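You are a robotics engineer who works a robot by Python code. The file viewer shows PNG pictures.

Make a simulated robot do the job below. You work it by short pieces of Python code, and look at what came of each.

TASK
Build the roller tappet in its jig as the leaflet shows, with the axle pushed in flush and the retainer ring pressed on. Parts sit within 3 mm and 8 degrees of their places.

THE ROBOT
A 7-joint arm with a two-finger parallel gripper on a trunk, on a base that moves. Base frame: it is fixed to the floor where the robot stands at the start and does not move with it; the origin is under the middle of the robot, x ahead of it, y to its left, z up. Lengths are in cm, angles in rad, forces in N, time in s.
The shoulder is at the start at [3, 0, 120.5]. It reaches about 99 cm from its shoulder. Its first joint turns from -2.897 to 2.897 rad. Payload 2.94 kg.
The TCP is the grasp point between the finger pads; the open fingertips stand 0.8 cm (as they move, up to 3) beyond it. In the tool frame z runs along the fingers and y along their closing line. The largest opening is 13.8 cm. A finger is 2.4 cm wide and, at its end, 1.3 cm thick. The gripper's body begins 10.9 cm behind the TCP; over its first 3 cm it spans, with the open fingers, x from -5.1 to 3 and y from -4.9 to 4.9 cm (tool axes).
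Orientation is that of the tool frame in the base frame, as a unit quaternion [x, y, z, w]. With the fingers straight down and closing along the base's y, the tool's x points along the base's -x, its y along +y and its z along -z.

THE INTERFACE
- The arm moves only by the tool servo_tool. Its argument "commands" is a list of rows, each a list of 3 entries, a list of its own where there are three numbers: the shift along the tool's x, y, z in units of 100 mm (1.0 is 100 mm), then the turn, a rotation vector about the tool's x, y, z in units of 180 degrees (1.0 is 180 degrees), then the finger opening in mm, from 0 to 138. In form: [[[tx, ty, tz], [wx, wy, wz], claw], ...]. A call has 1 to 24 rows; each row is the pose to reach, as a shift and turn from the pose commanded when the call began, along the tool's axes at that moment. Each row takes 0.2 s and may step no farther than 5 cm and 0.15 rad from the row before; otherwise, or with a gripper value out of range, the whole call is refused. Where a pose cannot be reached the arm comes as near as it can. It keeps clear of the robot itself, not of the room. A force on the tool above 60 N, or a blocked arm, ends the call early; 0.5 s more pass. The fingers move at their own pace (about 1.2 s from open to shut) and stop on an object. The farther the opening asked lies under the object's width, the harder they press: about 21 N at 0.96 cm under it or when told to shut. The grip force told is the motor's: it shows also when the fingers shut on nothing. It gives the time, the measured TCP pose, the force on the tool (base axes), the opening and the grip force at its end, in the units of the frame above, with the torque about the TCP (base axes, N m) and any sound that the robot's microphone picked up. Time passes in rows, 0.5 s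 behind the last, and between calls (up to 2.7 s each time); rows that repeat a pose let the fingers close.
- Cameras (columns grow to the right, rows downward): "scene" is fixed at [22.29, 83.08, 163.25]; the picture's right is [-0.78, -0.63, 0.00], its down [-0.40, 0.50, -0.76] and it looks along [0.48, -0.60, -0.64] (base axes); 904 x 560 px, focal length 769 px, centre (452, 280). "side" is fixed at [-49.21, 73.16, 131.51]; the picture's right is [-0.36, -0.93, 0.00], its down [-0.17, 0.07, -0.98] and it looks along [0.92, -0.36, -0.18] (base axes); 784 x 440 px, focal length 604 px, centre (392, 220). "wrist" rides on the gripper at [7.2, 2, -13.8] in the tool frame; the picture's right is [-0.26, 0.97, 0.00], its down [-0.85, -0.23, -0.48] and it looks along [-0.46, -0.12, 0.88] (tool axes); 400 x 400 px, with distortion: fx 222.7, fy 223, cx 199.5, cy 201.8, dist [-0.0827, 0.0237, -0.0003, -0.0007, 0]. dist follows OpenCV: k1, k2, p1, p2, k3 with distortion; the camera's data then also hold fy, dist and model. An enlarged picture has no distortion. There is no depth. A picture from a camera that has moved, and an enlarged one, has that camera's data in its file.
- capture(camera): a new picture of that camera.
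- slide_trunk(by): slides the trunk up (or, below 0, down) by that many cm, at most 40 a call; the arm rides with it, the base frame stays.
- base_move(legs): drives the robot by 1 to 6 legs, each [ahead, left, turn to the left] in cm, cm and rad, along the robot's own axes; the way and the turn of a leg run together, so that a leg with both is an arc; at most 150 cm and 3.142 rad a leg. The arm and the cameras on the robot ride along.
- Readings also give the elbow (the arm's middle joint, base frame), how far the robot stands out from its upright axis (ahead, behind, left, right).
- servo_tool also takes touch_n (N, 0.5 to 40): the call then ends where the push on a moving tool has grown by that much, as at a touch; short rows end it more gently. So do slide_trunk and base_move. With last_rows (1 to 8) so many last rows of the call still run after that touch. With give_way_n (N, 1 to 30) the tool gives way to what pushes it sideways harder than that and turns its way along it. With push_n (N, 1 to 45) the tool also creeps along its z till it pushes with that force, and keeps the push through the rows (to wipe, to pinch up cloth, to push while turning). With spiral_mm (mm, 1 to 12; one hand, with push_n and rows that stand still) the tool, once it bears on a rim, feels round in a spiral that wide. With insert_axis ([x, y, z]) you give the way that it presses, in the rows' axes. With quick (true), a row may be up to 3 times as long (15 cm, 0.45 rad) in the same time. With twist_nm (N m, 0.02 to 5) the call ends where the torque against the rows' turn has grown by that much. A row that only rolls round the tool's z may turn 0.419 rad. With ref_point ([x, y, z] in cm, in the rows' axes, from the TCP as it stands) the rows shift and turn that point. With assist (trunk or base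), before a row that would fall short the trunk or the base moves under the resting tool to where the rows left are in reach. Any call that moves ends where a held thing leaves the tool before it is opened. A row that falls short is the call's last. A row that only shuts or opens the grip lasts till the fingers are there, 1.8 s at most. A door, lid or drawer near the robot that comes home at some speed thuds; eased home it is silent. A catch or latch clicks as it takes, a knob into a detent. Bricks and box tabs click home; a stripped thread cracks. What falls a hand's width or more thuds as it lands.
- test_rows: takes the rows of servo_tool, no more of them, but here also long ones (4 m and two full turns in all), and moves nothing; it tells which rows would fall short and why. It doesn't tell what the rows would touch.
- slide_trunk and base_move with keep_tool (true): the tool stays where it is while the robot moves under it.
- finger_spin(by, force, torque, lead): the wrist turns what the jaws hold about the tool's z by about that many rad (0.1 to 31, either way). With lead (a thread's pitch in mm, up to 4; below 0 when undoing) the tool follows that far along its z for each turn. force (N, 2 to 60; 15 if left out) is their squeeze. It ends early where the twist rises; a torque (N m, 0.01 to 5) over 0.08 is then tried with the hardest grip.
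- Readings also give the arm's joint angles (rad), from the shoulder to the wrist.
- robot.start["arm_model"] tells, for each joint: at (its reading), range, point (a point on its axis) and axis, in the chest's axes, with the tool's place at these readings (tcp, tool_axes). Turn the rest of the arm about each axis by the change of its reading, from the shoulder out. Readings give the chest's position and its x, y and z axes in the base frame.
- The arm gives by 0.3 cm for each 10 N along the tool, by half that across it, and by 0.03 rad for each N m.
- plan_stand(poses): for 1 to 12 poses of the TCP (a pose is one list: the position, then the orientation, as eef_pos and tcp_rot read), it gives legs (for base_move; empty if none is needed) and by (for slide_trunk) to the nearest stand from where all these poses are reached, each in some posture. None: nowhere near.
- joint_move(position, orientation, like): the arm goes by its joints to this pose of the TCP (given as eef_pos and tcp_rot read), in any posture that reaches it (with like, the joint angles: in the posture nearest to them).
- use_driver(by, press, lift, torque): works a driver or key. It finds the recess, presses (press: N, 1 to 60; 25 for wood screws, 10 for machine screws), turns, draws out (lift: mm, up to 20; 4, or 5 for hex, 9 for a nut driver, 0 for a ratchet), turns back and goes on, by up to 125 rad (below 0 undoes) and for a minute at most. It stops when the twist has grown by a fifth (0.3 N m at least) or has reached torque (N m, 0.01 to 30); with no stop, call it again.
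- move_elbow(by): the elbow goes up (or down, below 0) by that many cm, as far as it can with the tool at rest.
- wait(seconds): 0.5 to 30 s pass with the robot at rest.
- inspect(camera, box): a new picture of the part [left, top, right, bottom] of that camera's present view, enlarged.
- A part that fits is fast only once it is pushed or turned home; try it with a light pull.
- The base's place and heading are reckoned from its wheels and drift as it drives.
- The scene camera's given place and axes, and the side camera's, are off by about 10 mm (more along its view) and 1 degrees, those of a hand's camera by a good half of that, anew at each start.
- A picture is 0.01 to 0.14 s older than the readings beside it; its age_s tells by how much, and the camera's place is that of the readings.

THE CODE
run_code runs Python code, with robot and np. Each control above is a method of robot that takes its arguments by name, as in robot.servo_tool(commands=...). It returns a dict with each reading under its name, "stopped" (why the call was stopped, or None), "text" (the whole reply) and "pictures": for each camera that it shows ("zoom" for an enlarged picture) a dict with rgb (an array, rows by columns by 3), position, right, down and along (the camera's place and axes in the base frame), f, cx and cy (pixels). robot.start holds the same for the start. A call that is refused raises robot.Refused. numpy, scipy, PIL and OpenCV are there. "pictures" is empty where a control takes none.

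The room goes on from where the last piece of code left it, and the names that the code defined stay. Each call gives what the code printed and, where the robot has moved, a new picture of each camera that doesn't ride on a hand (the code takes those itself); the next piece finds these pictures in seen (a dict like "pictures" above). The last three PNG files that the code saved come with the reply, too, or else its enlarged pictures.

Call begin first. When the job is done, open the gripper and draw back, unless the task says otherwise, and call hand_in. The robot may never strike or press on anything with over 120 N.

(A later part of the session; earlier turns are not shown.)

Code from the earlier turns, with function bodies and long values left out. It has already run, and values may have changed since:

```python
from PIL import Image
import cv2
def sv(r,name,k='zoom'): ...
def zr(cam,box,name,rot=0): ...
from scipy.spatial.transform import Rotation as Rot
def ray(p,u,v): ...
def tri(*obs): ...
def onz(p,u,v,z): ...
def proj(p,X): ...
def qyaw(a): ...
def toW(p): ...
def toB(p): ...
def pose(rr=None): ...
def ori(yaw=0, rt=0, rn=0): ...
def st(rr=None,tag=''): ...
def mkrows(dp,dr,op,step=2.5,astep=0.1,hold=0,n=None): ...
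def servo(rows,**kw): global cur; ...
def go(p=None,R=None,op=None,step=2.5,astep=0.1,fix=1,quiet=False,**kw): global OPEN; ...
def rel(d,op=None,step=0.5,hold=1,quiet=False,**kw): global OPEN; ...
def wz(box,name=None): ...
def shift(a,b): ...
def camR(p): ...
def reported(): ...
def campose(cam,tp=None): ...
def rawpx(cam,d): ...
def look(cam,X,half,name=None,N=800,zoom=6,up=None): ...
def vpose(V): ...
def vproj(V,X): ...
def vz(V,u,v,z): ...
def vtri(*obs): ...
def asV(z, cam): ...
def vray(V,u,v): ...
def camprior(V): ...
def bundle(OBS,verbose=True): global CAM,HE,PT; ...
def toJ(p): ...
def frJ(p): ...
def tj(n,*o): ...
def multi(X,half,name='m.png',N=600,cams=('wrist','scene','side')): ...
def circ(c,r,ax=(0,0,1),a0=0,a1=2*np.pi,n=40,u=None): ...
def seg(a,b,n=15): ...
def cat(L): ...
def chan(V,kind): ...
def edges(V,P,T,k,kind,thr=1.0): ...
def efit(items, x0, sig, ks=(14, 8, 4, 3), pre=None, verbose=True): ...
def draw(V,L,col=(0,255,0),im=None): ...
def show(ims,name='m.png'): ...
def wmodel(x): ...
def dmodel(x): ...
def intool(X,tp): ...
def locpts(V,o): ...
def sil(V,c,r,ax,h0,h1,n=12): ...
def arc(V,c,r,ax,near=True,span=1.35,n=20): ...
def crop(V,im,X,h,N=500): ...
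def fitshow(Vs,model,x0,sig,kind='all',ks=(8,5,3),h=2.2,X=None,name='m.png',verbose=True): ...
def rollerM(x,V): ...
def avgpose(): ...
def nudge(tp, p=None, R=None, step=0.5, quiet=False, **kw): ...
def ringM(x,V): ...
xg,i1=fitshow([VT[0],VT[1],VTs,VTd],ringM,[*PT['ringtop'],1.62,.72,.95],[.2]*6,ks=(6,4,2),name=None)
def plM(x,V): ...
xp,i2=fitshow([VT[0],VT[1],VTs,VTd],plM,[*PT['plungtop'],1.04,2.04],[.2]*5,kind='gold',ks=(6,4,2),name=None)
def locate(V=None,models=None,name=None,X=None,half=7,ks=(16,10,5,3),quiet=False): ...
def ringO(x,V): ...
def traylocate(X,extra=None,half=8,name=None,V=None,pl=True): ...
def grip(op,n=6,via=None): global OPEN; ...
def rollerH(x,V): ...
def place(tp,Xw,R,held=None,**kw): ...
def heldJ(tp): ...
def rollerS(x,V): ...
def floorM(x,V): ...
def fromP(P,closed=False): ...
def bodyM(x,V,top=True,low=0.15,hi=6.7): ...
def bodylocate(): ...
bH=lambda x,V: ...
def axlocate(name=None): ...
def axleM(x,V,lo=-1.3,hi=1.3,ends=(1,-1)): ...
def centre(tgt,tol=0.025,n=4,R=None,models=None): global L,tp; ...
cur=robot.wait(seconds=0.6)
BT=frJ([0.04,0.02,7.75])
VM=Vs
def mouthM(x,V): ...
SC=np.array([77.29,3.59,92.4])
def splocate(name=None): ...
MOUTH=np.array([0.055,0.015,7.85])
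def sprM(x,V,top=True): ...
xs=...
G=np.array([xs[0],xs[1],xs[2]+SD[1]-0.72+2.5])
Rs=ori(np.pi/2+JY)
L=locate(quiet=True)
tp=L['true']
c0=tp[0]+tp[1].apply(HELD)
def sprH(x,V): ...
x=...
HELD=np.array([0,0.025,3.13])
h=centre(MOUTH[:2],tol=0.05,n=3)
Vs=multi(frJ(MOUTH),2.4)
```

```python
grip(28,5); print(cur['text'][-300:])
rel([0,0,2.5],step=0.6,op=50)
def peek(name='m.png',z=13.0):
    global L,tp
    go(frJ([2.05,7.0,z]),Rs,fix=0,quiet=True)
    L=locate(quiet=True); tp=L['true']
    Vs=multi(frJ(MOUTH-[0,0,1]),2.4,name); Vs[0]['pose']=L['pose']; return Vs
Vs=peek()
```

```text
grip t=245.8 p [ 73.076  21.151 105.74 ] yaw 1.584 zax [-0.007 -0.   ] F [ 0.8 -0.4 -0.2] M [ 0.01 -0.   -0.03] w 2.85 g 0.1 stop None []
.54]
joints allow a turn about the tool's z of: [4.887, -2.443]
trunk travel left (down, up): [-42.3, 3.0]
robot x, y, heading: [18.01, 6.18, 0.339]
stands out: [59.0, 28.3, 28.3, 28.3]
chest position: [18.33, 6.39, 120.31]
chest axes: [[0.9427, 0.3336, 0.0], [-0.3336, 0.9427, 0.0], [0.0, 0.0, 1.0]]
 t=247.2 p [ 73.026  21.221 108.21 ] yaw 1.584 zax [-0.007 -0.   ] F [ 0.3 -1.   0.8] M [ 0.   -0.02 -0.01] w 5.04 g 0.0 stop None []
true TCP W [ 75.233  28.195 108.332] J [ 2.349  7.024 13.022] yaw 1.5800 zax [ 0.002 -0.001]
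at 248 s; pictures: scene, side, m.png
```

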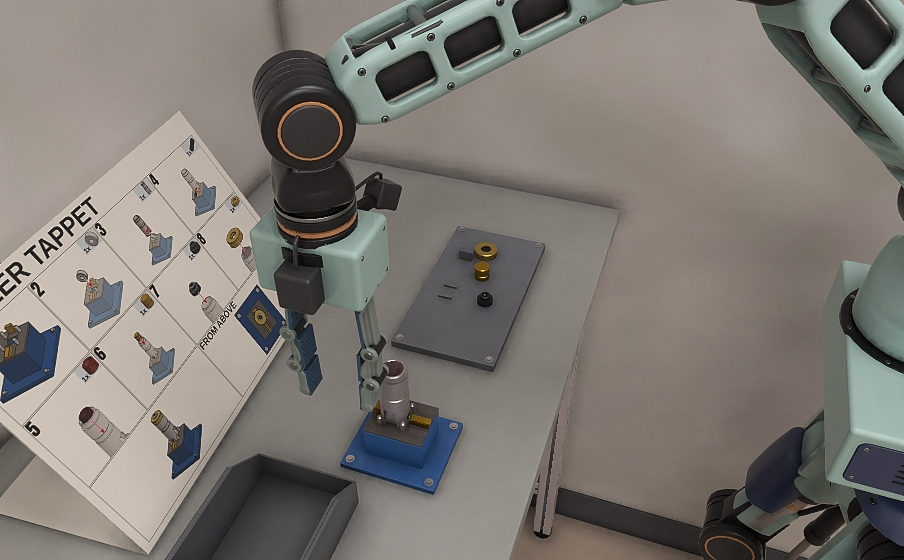

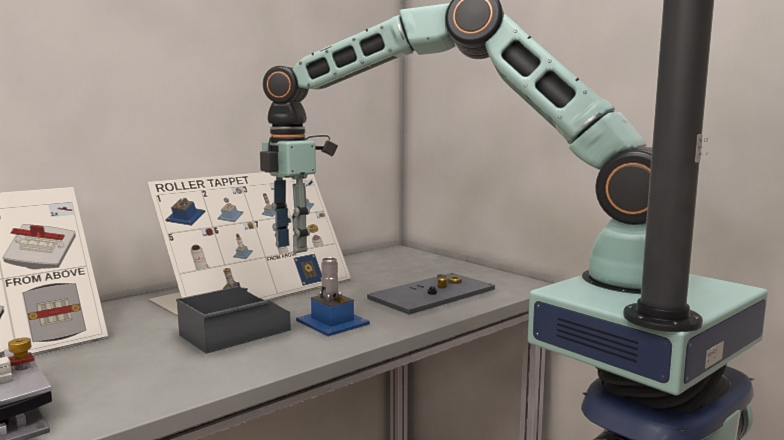

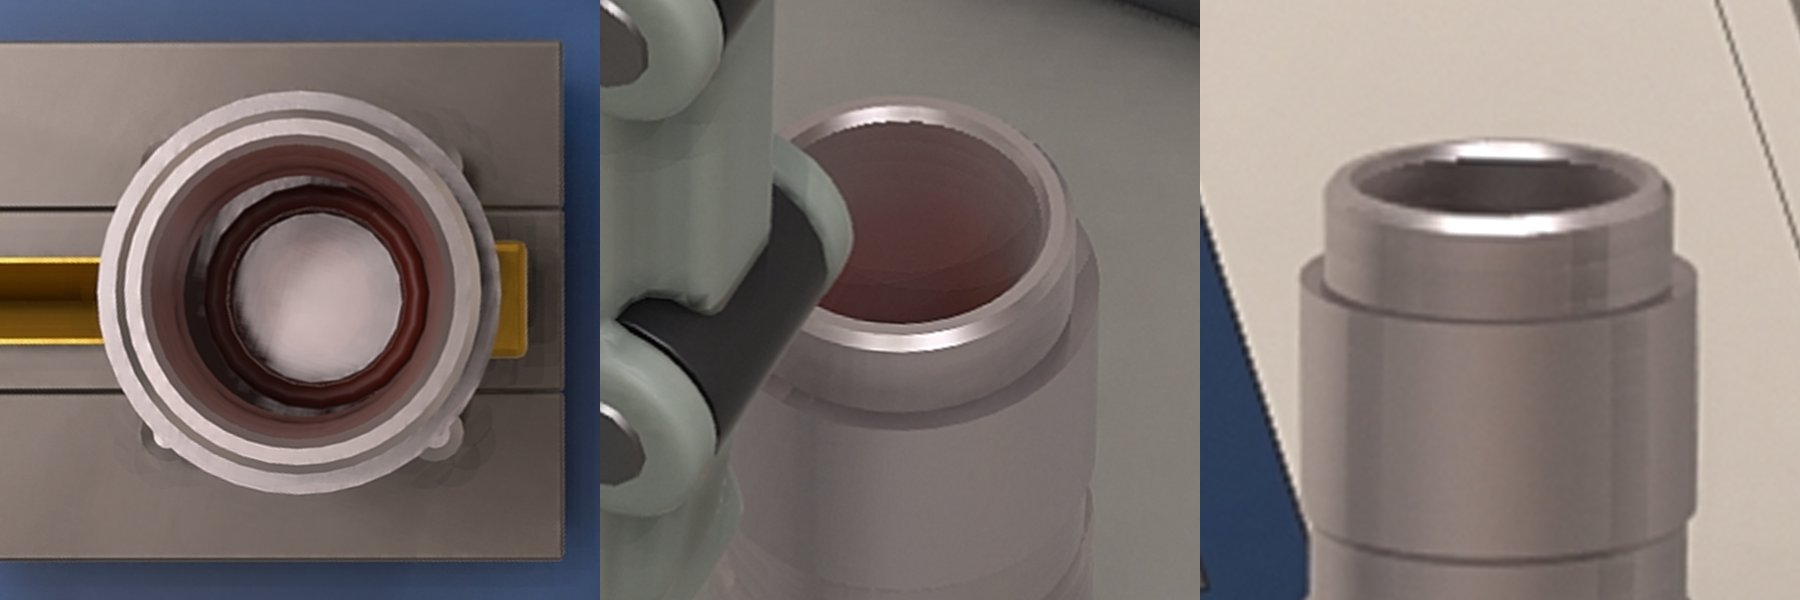

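```python
go([73,5,109],Rs,fix=0,quiet=True)
go([72.97,-9.46,99.5],Rs,op=40,step=2,fix=0)
r=robot.inspect(camera='scene',box=[132,286,162,316]); im=Image.fromarray(r['pictures']['zoom']['rgb']); print(im.size)
ic=np.array(im.rotate(-33,resample=Image.BICUBIC))
r=robot.inspect(camera='scene',box=[128,322,158,352]); im2=np.array(Image.fromarray(r['pictures']['zoom']['rgb']).rotate(-33,resample=Image.BICUBIC))
h,w=ic.shape[:2]
show([cv2.resize(a[h//2-110:h//2+110,w//2-110:w//2+110],(600,600),interpolation=cv2.INTER_CUBIC) for a in (ic,im2)],'a.png')
L=traylocate([74,-11,92.5],half=7); tp=L['true']
PC=xp[:3]-[0,0,1.07]
Vs=multi(PC,1.8); Vs[0]['pose']=L['pose']
```

```text
t=253.4 p [72.927 -9.663 99.49 ] yaw 1.581 zax [ 0.002 -0.003] F [0.4 0.1 0.3] M [-0.01  0.    0.01] w 4.03 g 0.0 stop None []
(904, 560)
fit [ 0.024  0.108 -0.003  0.001  0.    -0.001] used [(38, 40), (50, 50)] med res 0.52
true TCP W [72.999 -9.589 99.497] J [ -0.3   -30.734   4.187] yaw 1.5797 zax [ 0.002 -0.003]
at 253 s; pictures: scene, side, a.png, m.png
```

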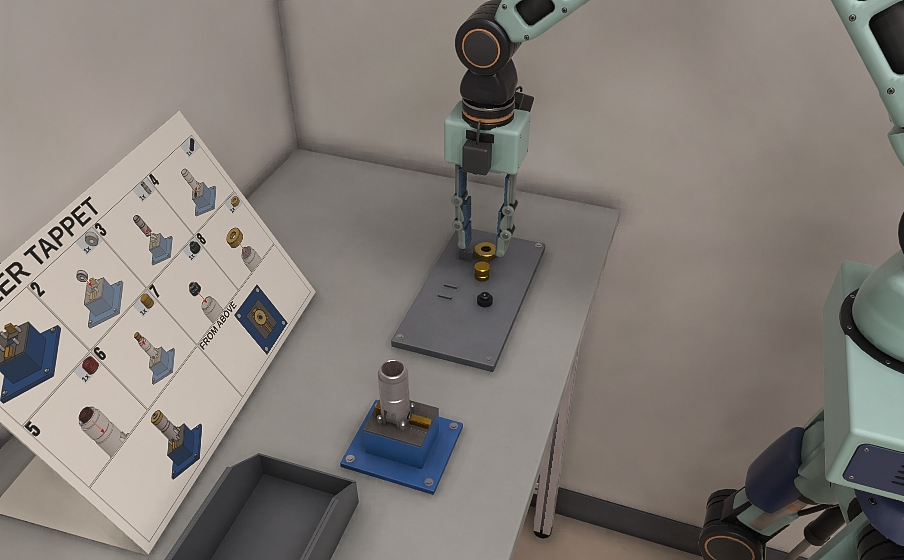

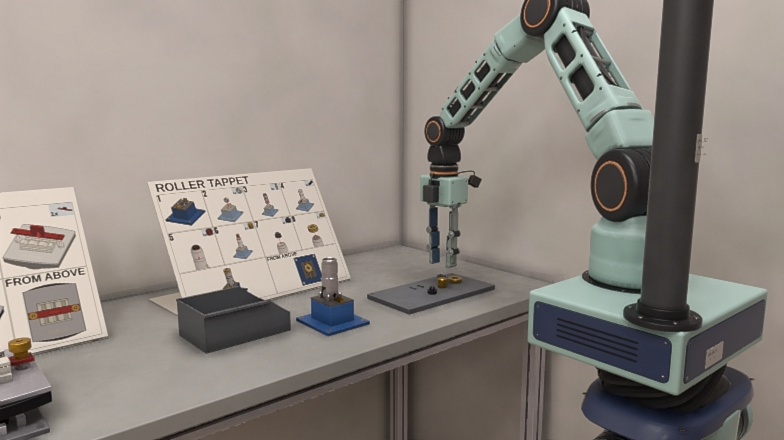

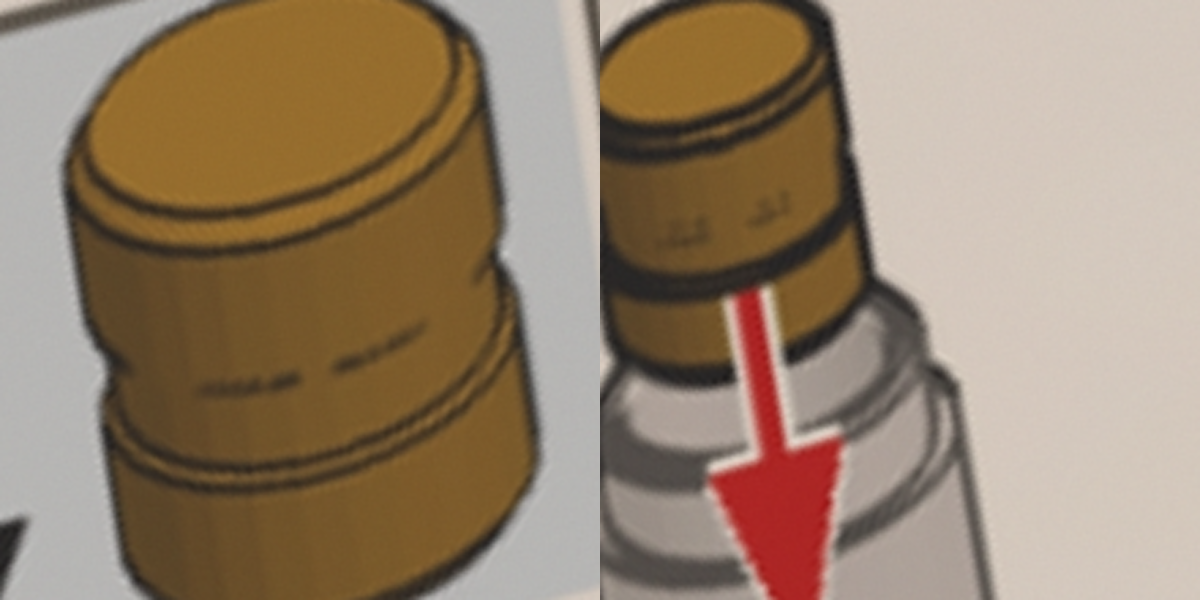

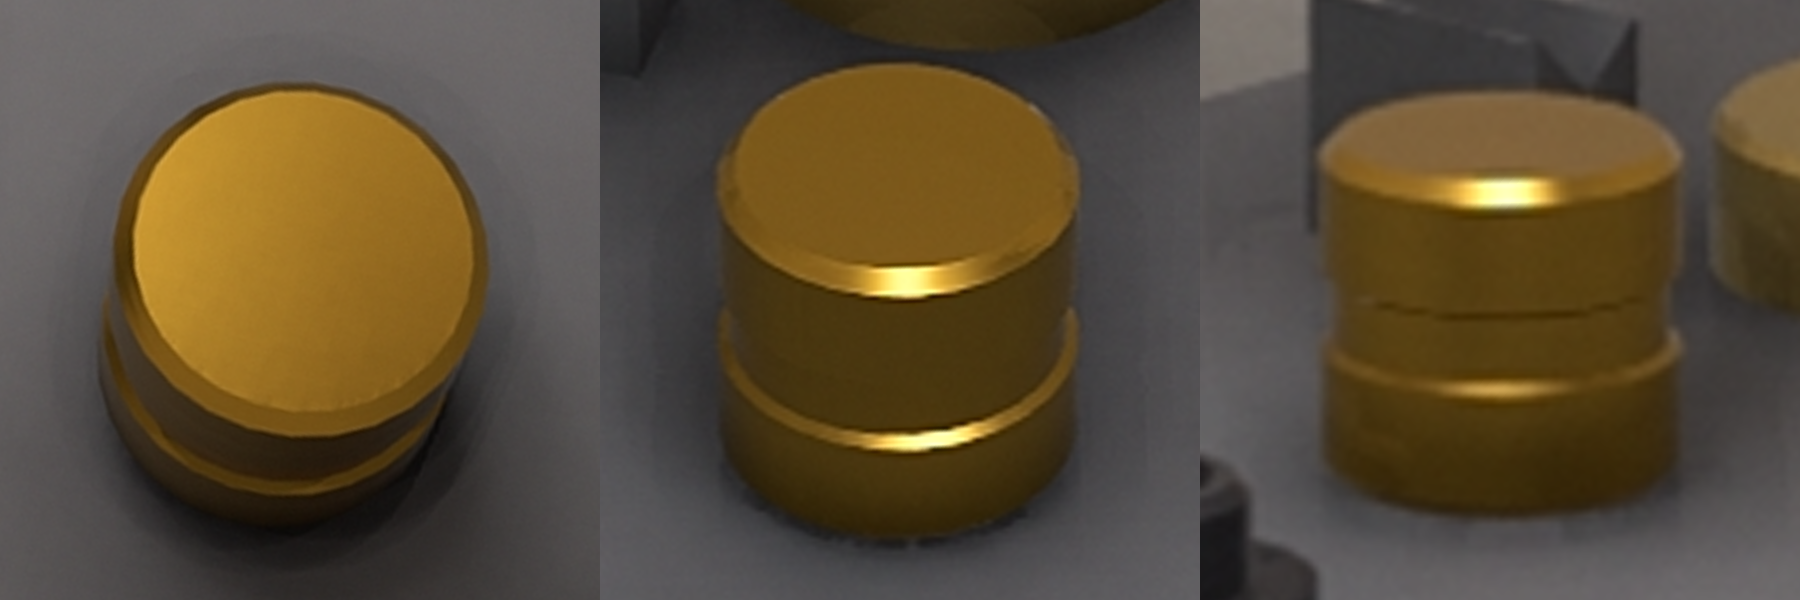

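```python
PD=np.array([1.075,2.08])
def plM2(x,V,top=True,bot=True,s=(.15,.7)):
    c=x[:3];Z=Rot.from_rotvec([x[3],x[4],0]).apply([0,0,1.]);r,h=(x[5:7] if len(x)>5 else PD)
    d=vpose(V)[0]-c;d/=np.linalg.norm(d);steep=d@Z>.72;L=[sil(V,c,r,Z,*s,8)]
    if top: L.append(arc(V,c+Z*(h-.1),r,Z,False,1.2,16) if steep else arc(V,c+Z*h,r-.1,Z,False,.7,12))
    if bot: L.append(arc(V,c+Z*.1,r,Z,True,1.0,16) if steep else arc(V,c,r-.1,Z,True,.6,12))
    return cat(L)
xq,_=fitshow(Vs,plM2,[72.972,-9.465,91.61,0,0,*PD],[.1,.1,.05,.002,.002,.05,.1],'gold',ks=(14,7,4),h=1.8,X=PC,name='a.png'); PD=xq[5:]
G=np.array([xq[0],xq[1],xq[2]+PD[1]-0.82+2.5]); OPEN=33
def approach(G,loc,R,tol=0.06):
    global L,tp
    nudge(tp,G+[0,0,1.1],R,step=0.7,quiet=True); L=loc(); tp=L['true']
    nudge(tp,G,None,step=0.2,touch_n=3,quiet=True)
    for i in range(4):
        L=loc(); tp=L['true']; e=G-tp[0]
        if np.abs(e).max()<tol or i==3 or cur['stopped']: break
        rel(e*0.75,step=0.1,quiet=True)
    print('left',e,cur['stopped'])
approach(G,lambda:traylocate([74,-11,92.5],half=7),Rs)
Vs=multi(PC+[0,0,.4],2.6)
```

```text
fit [72.971 -9.469 91.624 -0.     0.001  1.062  2.124] used [(43, 48), (40, 40), (40, 40)] med res 0.86
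fit [ 0.034  0.132  0.046  0.001  0.    -0.001] used [(39, 40), (50, 50)] med res 0.54
true TCP W [72.878 -9.531 96.691] J [ -0.421 -30.674   1.381] yaw 1.5798 zax [ 0.003 -0.004]
fit [ 0.036  0.047  0.025  0.     0.    -0.002] used [(38, 40), (50, 50)] med res 0.45
true TCP W [73.053 -9.361 95.391] J [ -0.244 -30.506   0.081] yaw 1.5799 zax [ 0.003 -0.004]
fit [-0.071  0.123  0.091  0.     0.    -0.001] used [(37, 40), (50, 50)] med res 0.44
true TCP W [72.984 -9.484 95.349] J [ -0.314 -30.629   0.039] yaw 1.5797 zax [ 0.003 -0.004]
fit [-0.08   0.057  0.046  0.     0.    -0.002] used [(39, 40), (50, 50)] med res 0.43
true TCP W [73.078 -9.461 95.387] J [ -0.221 -30.606   0.077] yaw 1.5795 zax [ 0.002 -0.003]
fit [-0.044  0.118  0.08   0.001  0.    -0.001] used [(35, 40), (50, 50)] med res 0.40
true TCP W [72.982 -9.488 95.373] J [ -0.316 -30.633   0.063] yaw 1.5798 zax [ 0.003 -0.003]
left [-0.011  0.02   0.055] None
at 258 s; pictures: scene, side, a.png, m.png
```

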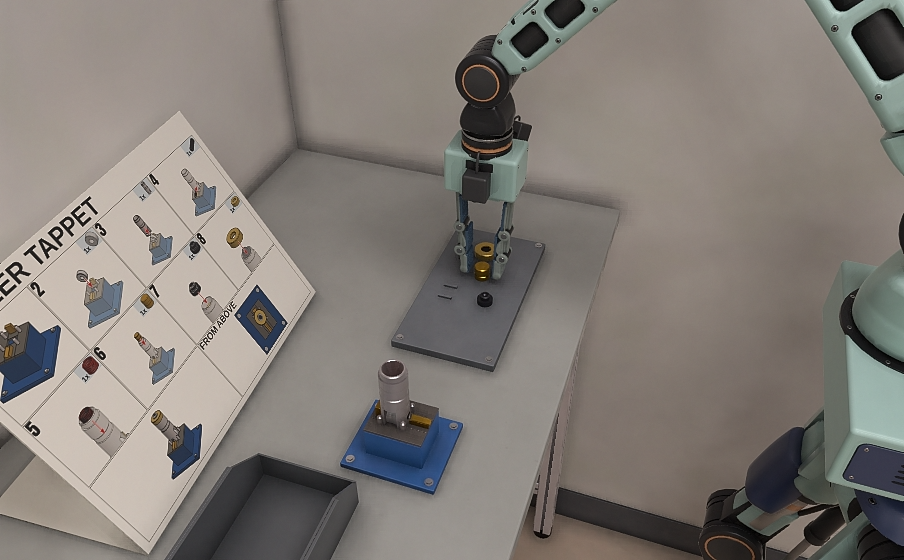

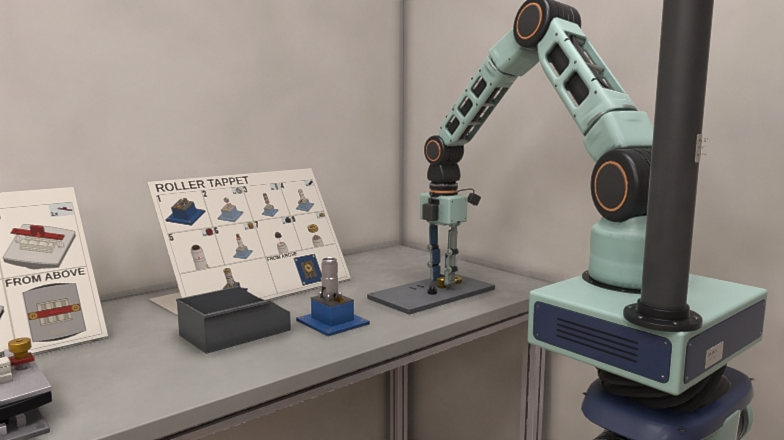

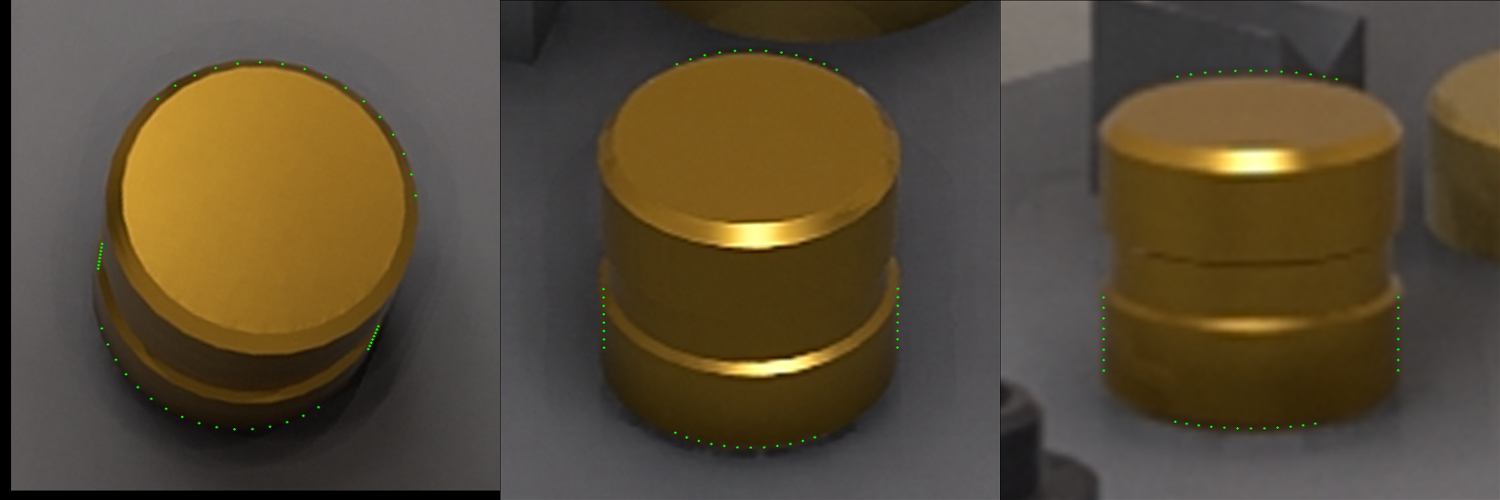

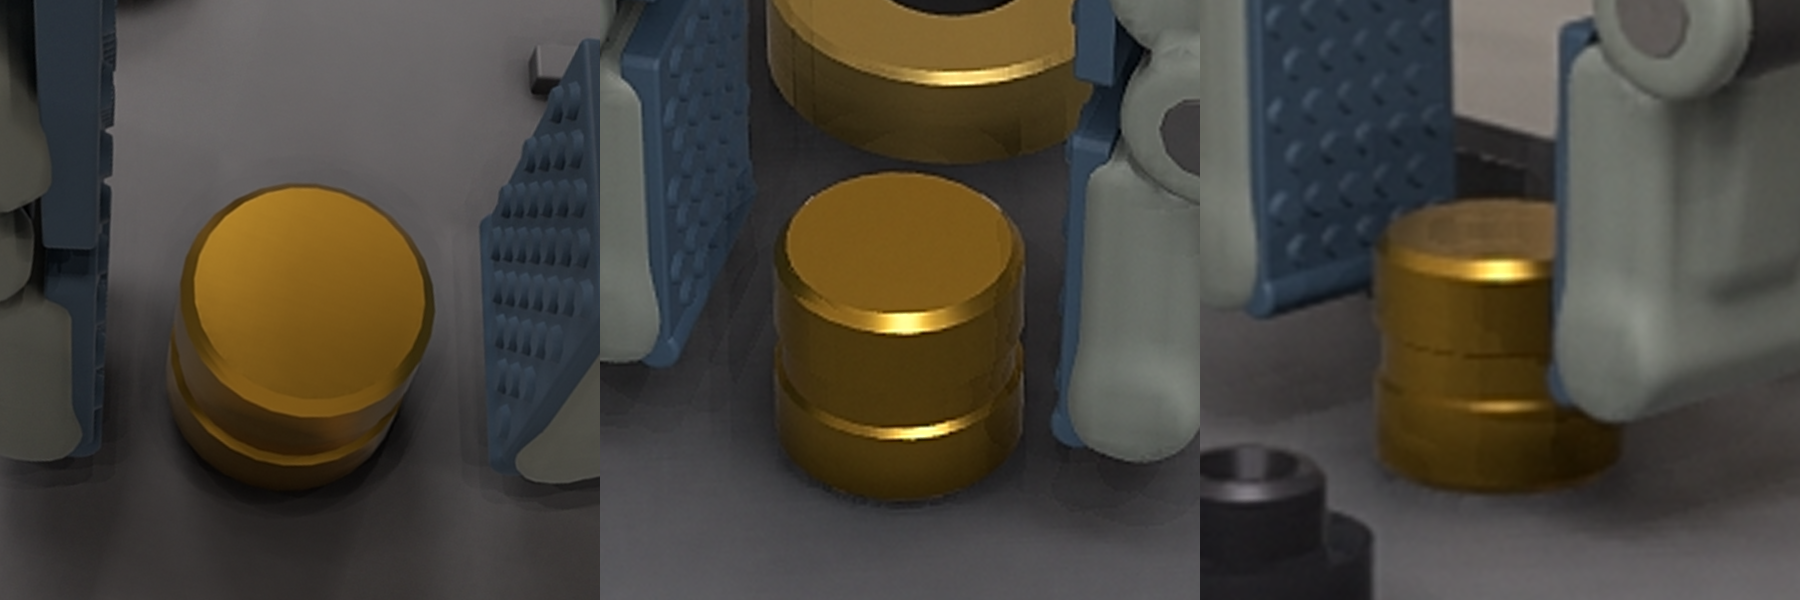

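```python
grip(25,3); grip(14,5)
HELD=intool(xq[:3],tp); HELD[1]=0.02; print(HELD)
rel([0,0,2],step=0.4)
assert 2.0<cur['width']<2.3
go([73,-9.4,109.5],step=2,fix=0,quiet=True)
go(frJ([0.05,0,14.2]),Rs,step=2,fix=0)
L=locate(quiet=True); tp=L['true']
place(tp,frJ(MOUTH+[0,0,0.6]),Rs,step=0.4)
L=locate(quiet=True); tp=L['true']; c0=tp[0]+tp[1].apply(HELD); print(toJ(c0))
Vs=multi(c0+[0,0,.5],2.4,None); Vs[0]['pose']=L['pose']
x,_=fitshow(Vs,lambda x,V: plM2(x,V,top=V['cam']!='side',s=(.15,.6)),[*c0,0,0],[.1,.1,.1,.01,.01],'gold',ks=(12,7,4),h=2.4,X=c0+[0,0,.5]); print('plunger J',toJ(x[:3]),intool(x[:3],tp))
```

```text
grip t=259.5 p [72.996 -9.677 95.3  ] yaw 1.581 zax [ 0.002 -0.003] F [ 0.2  0.6 -0.2] M [ 0.01 -0.01 -0.01] w 2.56 g 0.1 stop None []
grip t=261.7 p [72.977 -9.67  95.3  ] yaw 1.581 zax [-0.003 -0.01 ] F [ 0.4 -0.4  0.6] M [ 0.04  0.04 -0.02] w 2.22 g 12.3 stop None []
[-0.033  0.02   3.749]
 t=263.1 p [72.736 -9.481 97.44 ] yaw 1.581 zax [-0.005 -0.006] F [ 0.5  0.6 -1. ] M [-0.02 -0.03 -0.02] w 2.22 g 12.3 stop None []
 t=268.9 p [ 73.061  21.23  109.54 ] yaw 1.581 zax [0.004 0.001] F [-0.1  0.   0.2] M [-0.04 -0.04  0.01] w 2.22 g 12.5 stop None []
true TCP W [ 73.071  21.159 109.466] J [ 0.11   0.012 14.156] yaw 1.5823 zax [0.003 0.001]
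 t=270.3 p [ 72.974  21.101 107.56 ] yaw 1.581 zax [0.003 0.002] F [ 0.2 -0.5 -0.5] M [-0.02 -0.02 -0.01] w 2.22 g 12.9 stop None []
true TCP W [ 73.003  21.113 107.551] J [ 0.041 -0.033 12.241] yaw 1.5828 zax [0.004 0.001]
[0.035 0.005 8.492]
fit [ 73.007  21.178 103.749   0.009  -0.01 ] used [(44, 48), (31, 40), (16, 28)] med res 1.12
plunger J [0.046 0.031 8.439] [-0.059  0.009  3.803]
at 270 s; pictures: scene, side, m.png
```

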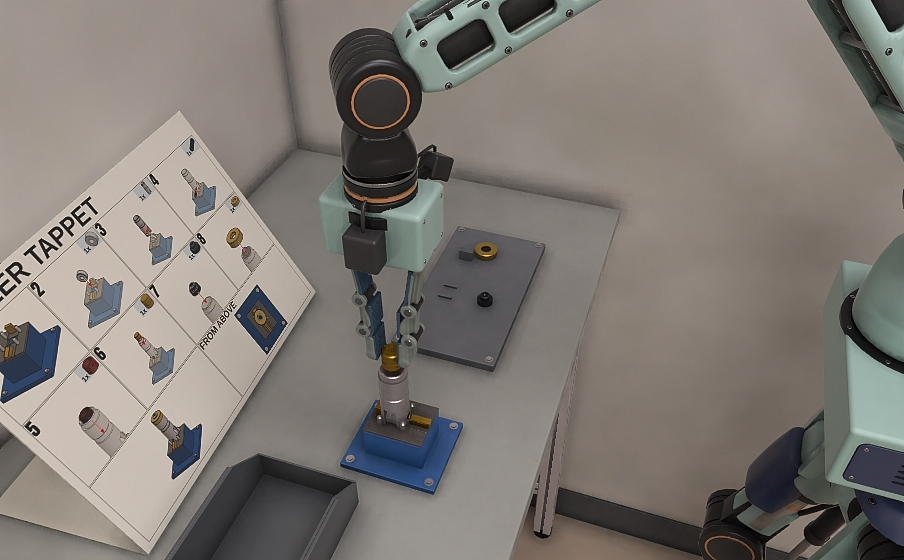

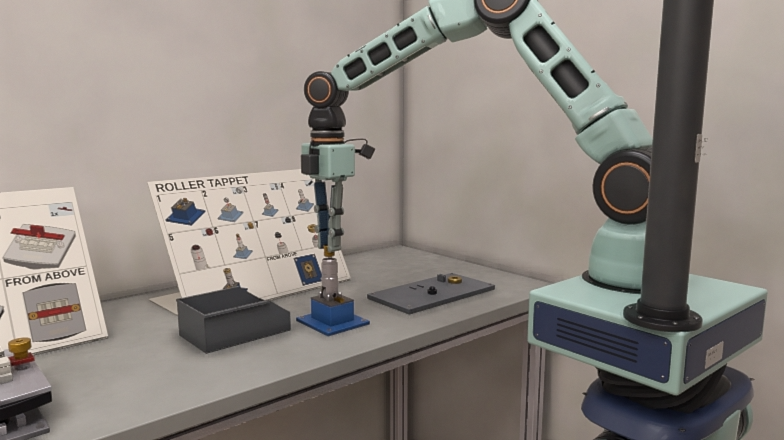

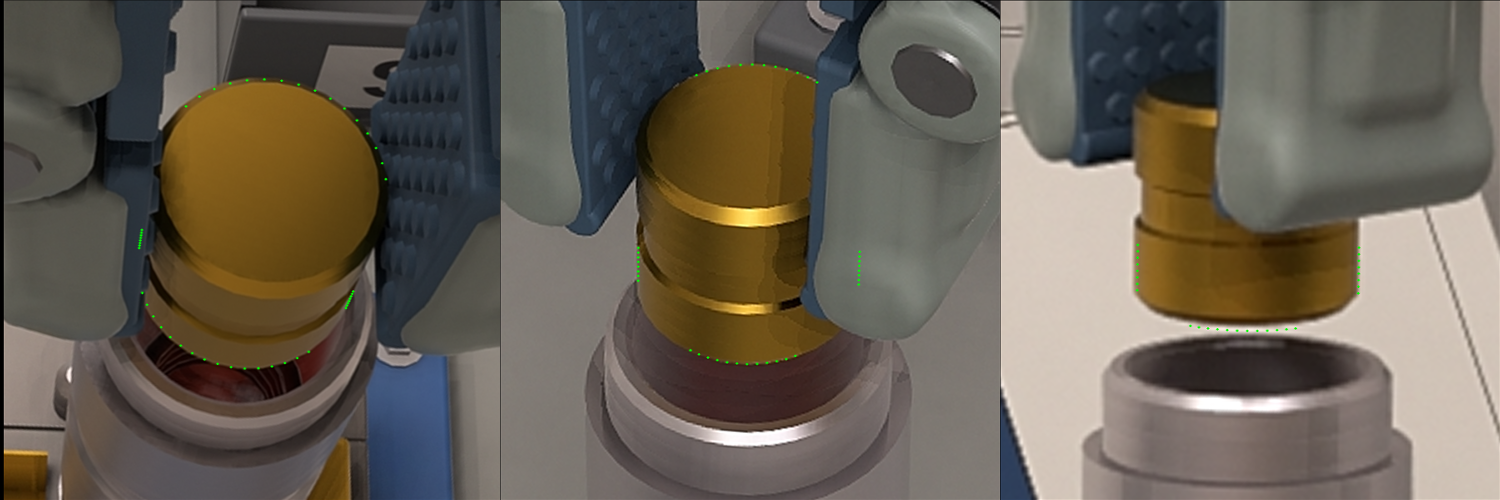

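```python
HELD=np.array([-0.045,0.015,3.76])
rel([0,0,-0.45],step=0.08,touch_n=3)
h=centre(MOUTH[:2],tol=0.04,n=3)
rel([0,0,-0.65],step=0.05,touch_n=3)
h=centre(MOUTH[:2],tol=0.06,n=2)
if not cur['stopped']:
    rel([0,0,-(h[2]-6.76)],step=0.05,touch_n=3)
    h=centre(MOUTH[:2],tol=0.06,n=2)
Vs=multi(frJ(MOUTH),2.4)
```

```text
t=271.8 p [ 72.991  21.149 106.98 ] yaw 1.581 zax [0.003 0.002] F [ 0.4  0.6 -0.3] M [ 0.    0.01 -0.02] w 2.22 g 12.8 stop None []
true TCP W [ 73.056  21.121 106.992] J [ 0.094 -0.026 11.682] yaw 1.5824 zax [0.004 0.001]
   held [0.094 0.023 7.922]
 t=275.0 p [ 72.93   21.096 106.32 ] yaw 1.581 zax [0.    0.003] F [ 0.3  0.1 -0.5] M [-0.03 -0.01  0.05] w 2.22 g 12.9 stop None []
true TCP W [ 73.052  21.085 106.322] J [ 0.09  -0.063 11.012] yaw 1.5824 zax [0.003 0.002]
   held [ 0.086 -0.011  7.252]
 t=277.4 p [ 72.913  21.017 105.89 ] yaw 1.581 zax [0.003 0.002] F [ 0.1  0.1 -0.3] M [-0.02 -0.02  0.01] w 2.22 g 12.4 stop None []
true TCP W [ 72.995  21.032 105.94 ] J [ 0.033 -0.114 10.63 ] yaw 1.5826 zax [0.004 0.001]
   held [ 0.034 -0.064  6.87 ]
true TCP W [ 72.971  21.12  105.928] J [ 0.01  -0.026 10.618] yaw 1.5823 zax [0.004 0.002]
   held [0.011 0.024 6.859]
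at 278 s; pictures: scene, side, m.png
```

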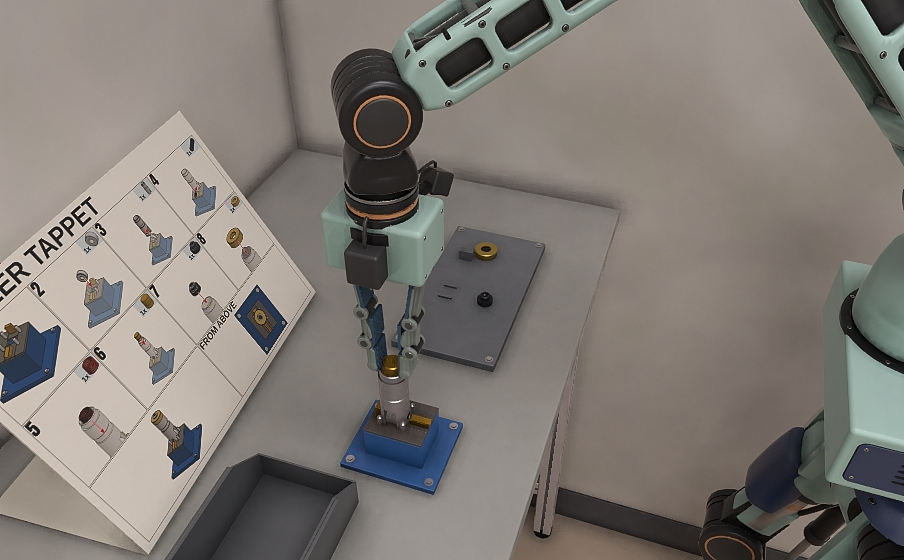

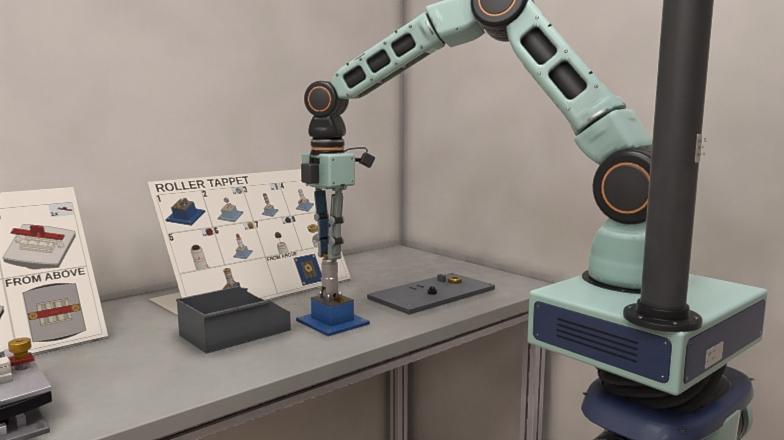

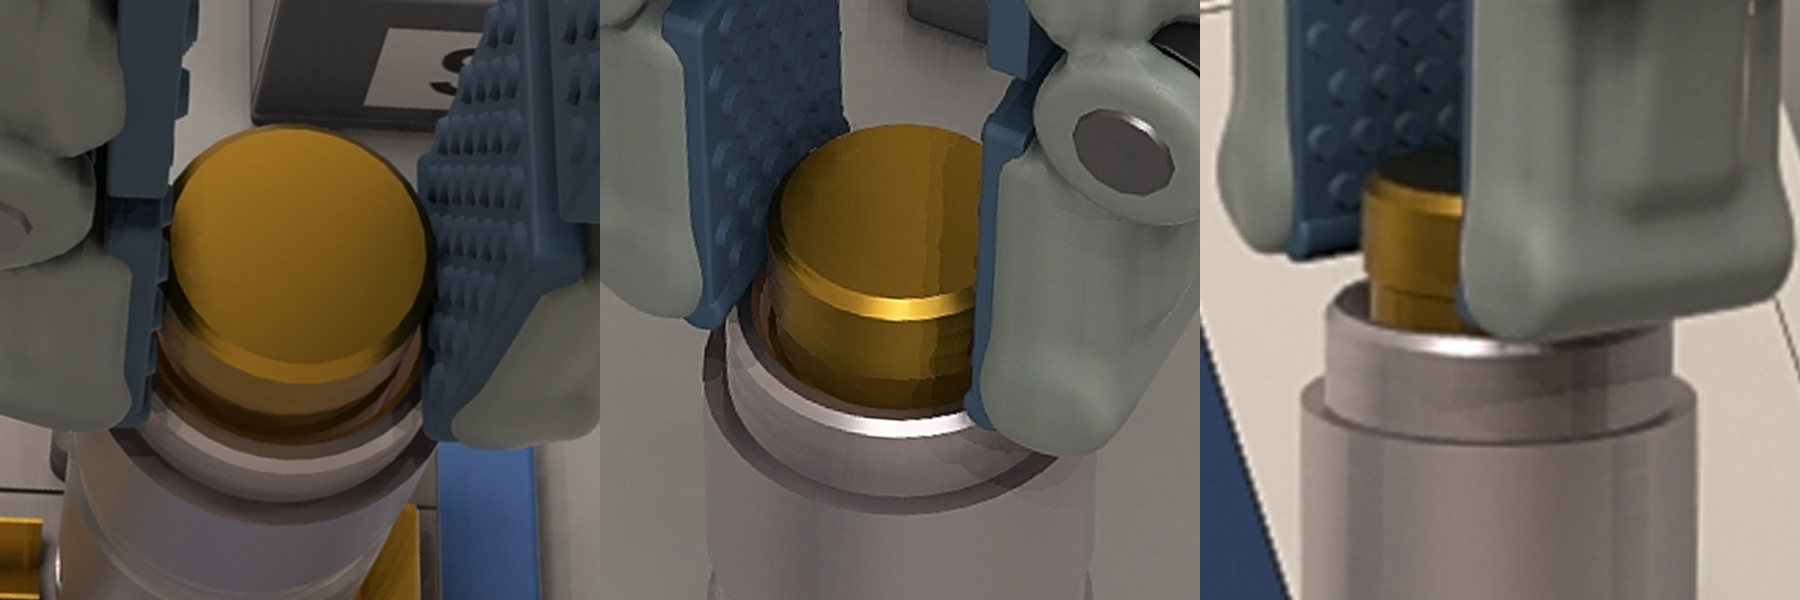

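```python
grip(30,5)
rel([0,0,2.5],step=0.6,op=60)
L=locate(quiet=True); tp=L['true']
Va=multi(frJ(MOUTH-[0,0,.6]),2.4,'a.png'); Va[0]['pose']=L['pose']
Vs=peek()
```

```text
grip t=279.9 p [ 72.956  21.171 106.02 ] yaw 1.584 zax [-0.    -0.003] F [-0.3  0.3  0.2] M [-0.02  0.04 -0.03] w 2.98 g 0.0 stop None []
 t=281.3 p [ 72.94   21.156 108.49 ] yaw 1.581 zax [-0.001  0.002] F [ 0.4 -0.4  0. ] M [0.01 0.01 0.02] w 6.0 g 0.0 stop None []
true TCP W [ 73.058  21.132 108.561] J [ 0.096 -0.015 13.251] yaw 1.5821 zax [-0.001 -0.   ]
true TCP W [ 75.024  27.986 108.105] J [ 2.137  6.817 12.795] yaw 1.5823 zax [-0.001 -0.003]
at 283 s; pictures: scene, side, a.png, m.png
```

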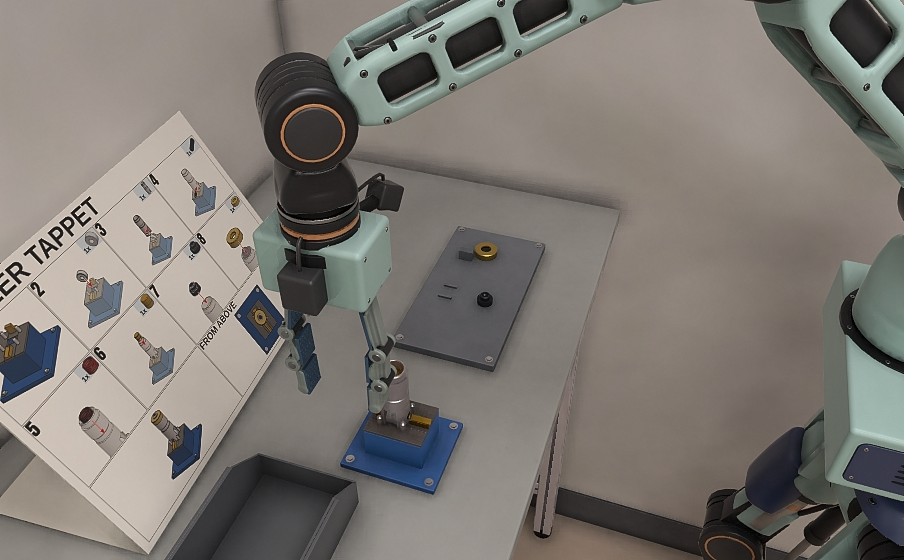

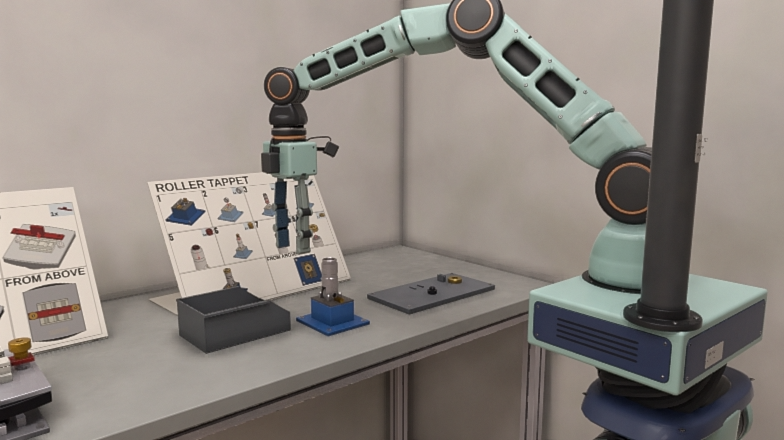

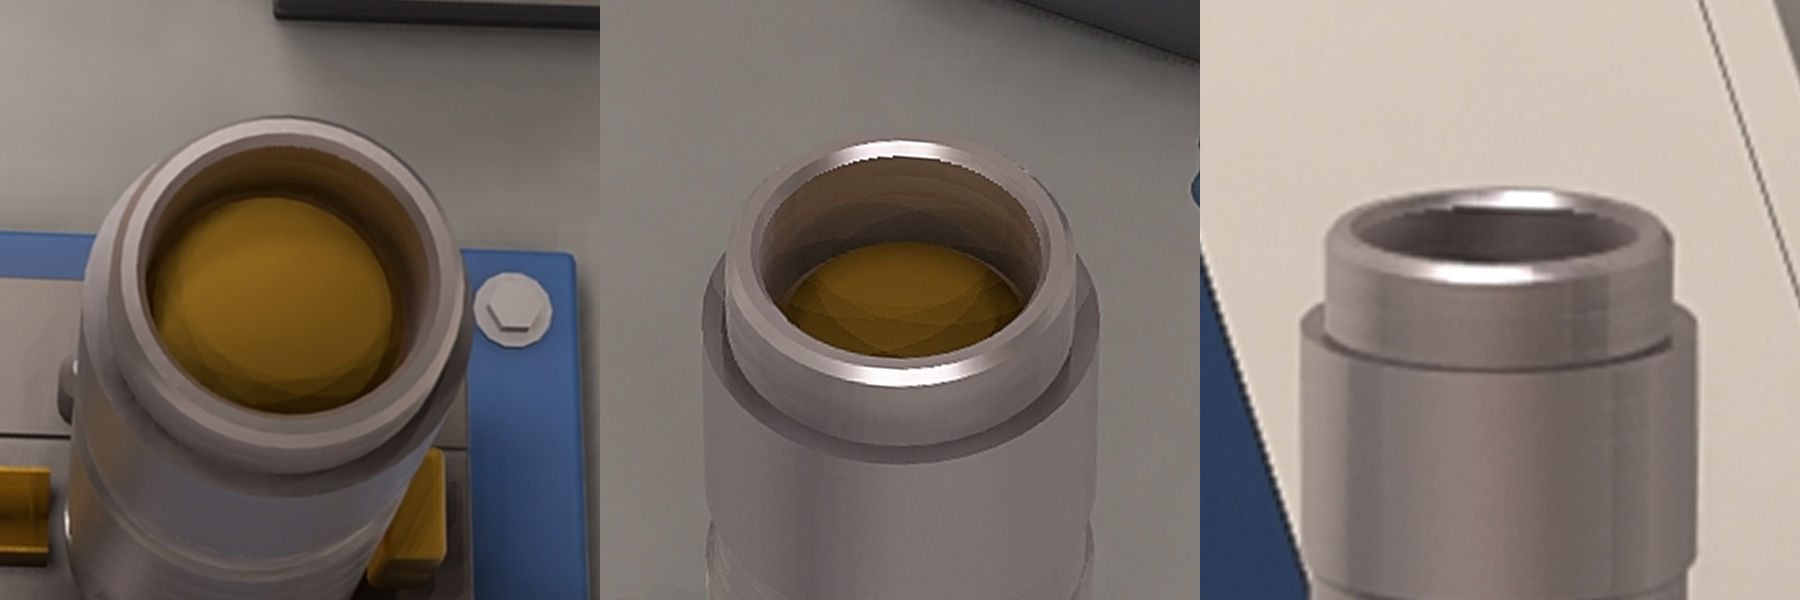

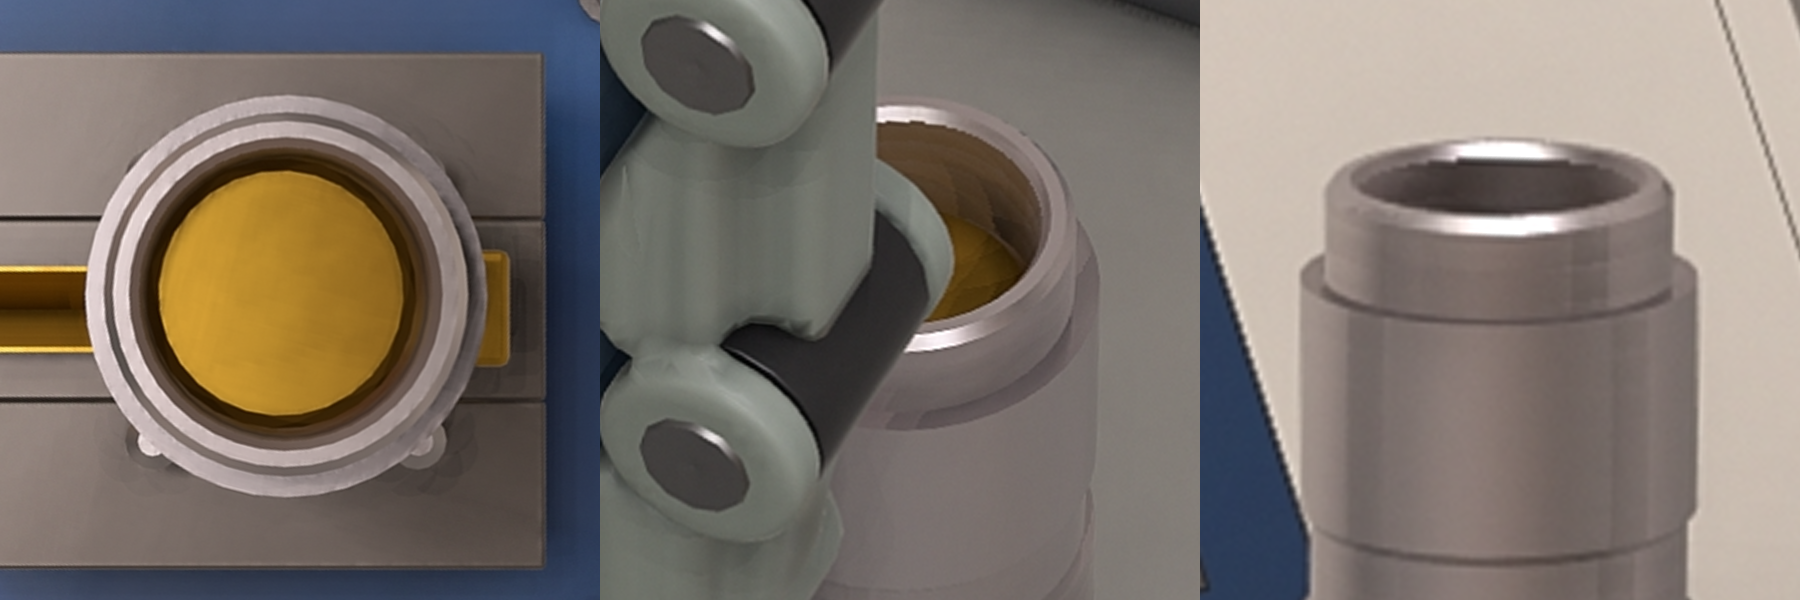

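```python
def ptop(x,V): 
    return circ(x[:3],.965,n=30) if V is Vs[0] else arc(V,x[:3],.965,(0,0,1),False,.8,16)
xt,_=fitshow([Va[0],Va[1],Vs[0]],ptop,frJ([.05,.02,6.95]),[.05,.05,.3],ks=(16,8,4),name=None); print('plunger top',toJ(xt))
xf,_=fitshow([VM[0]],lambda x,V:arc(V,frJ([.055,.015,x[0]]),1.118,(0,0,1),False,.7,16),[3.6],[.5],ks=(25,12,5),h=2.2,X=BT,name='a.png'); print('bore floor',xf)
go([71,5,109],Rs,fix=0,quiet=True)
go([70.9,-4.4,98.6],Rs,op=36,step=2,fix=0)
def solocate(name=None):
    V=look('wrist',[72,-11,92],9,N=900,up=[0,1,0],zoom=3.6); return locate(V,[(ringO(xg,V),'gold'),(circ(xg[:3],xg[4],n=24),'gold')],name)
L=solocate(); tp=L['true']
KC=np.array([70.9,-4.39,92.3])
Vs=multi(KC,1.8); Vs[0]['pose']=L['pose']
```

```text
fit [ 72.959  21.183 102.266] used [(16, 16), (16, 16), (30, 30)] med res 0.47
plunger top [-0.002  0.037  6.956]
fit [3.493] used [(16, 16)] med res 0.59
bore floor [3.493]
 t=287.3 p [71.076 -4.455 98.53 ] yaw 1.581 zax [-0.001  0.002] F [-0.6 -0.3  0. ] M [-0.04  0.03  0.01] w 3.59 g 0.1 stop None []
fit [ 0.012  0.09  -0.008  0.001 -0.     0.   ] used [(40, 40), (24, 24)] med res 0.66
true TCP W [71.163 -4.346 98.613] J [ -2.079 -25.471   3.303] yaw 1.5816 zax [-0.     0.001]
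at 287 s; pictures: scene, side, a.png, m.png
```

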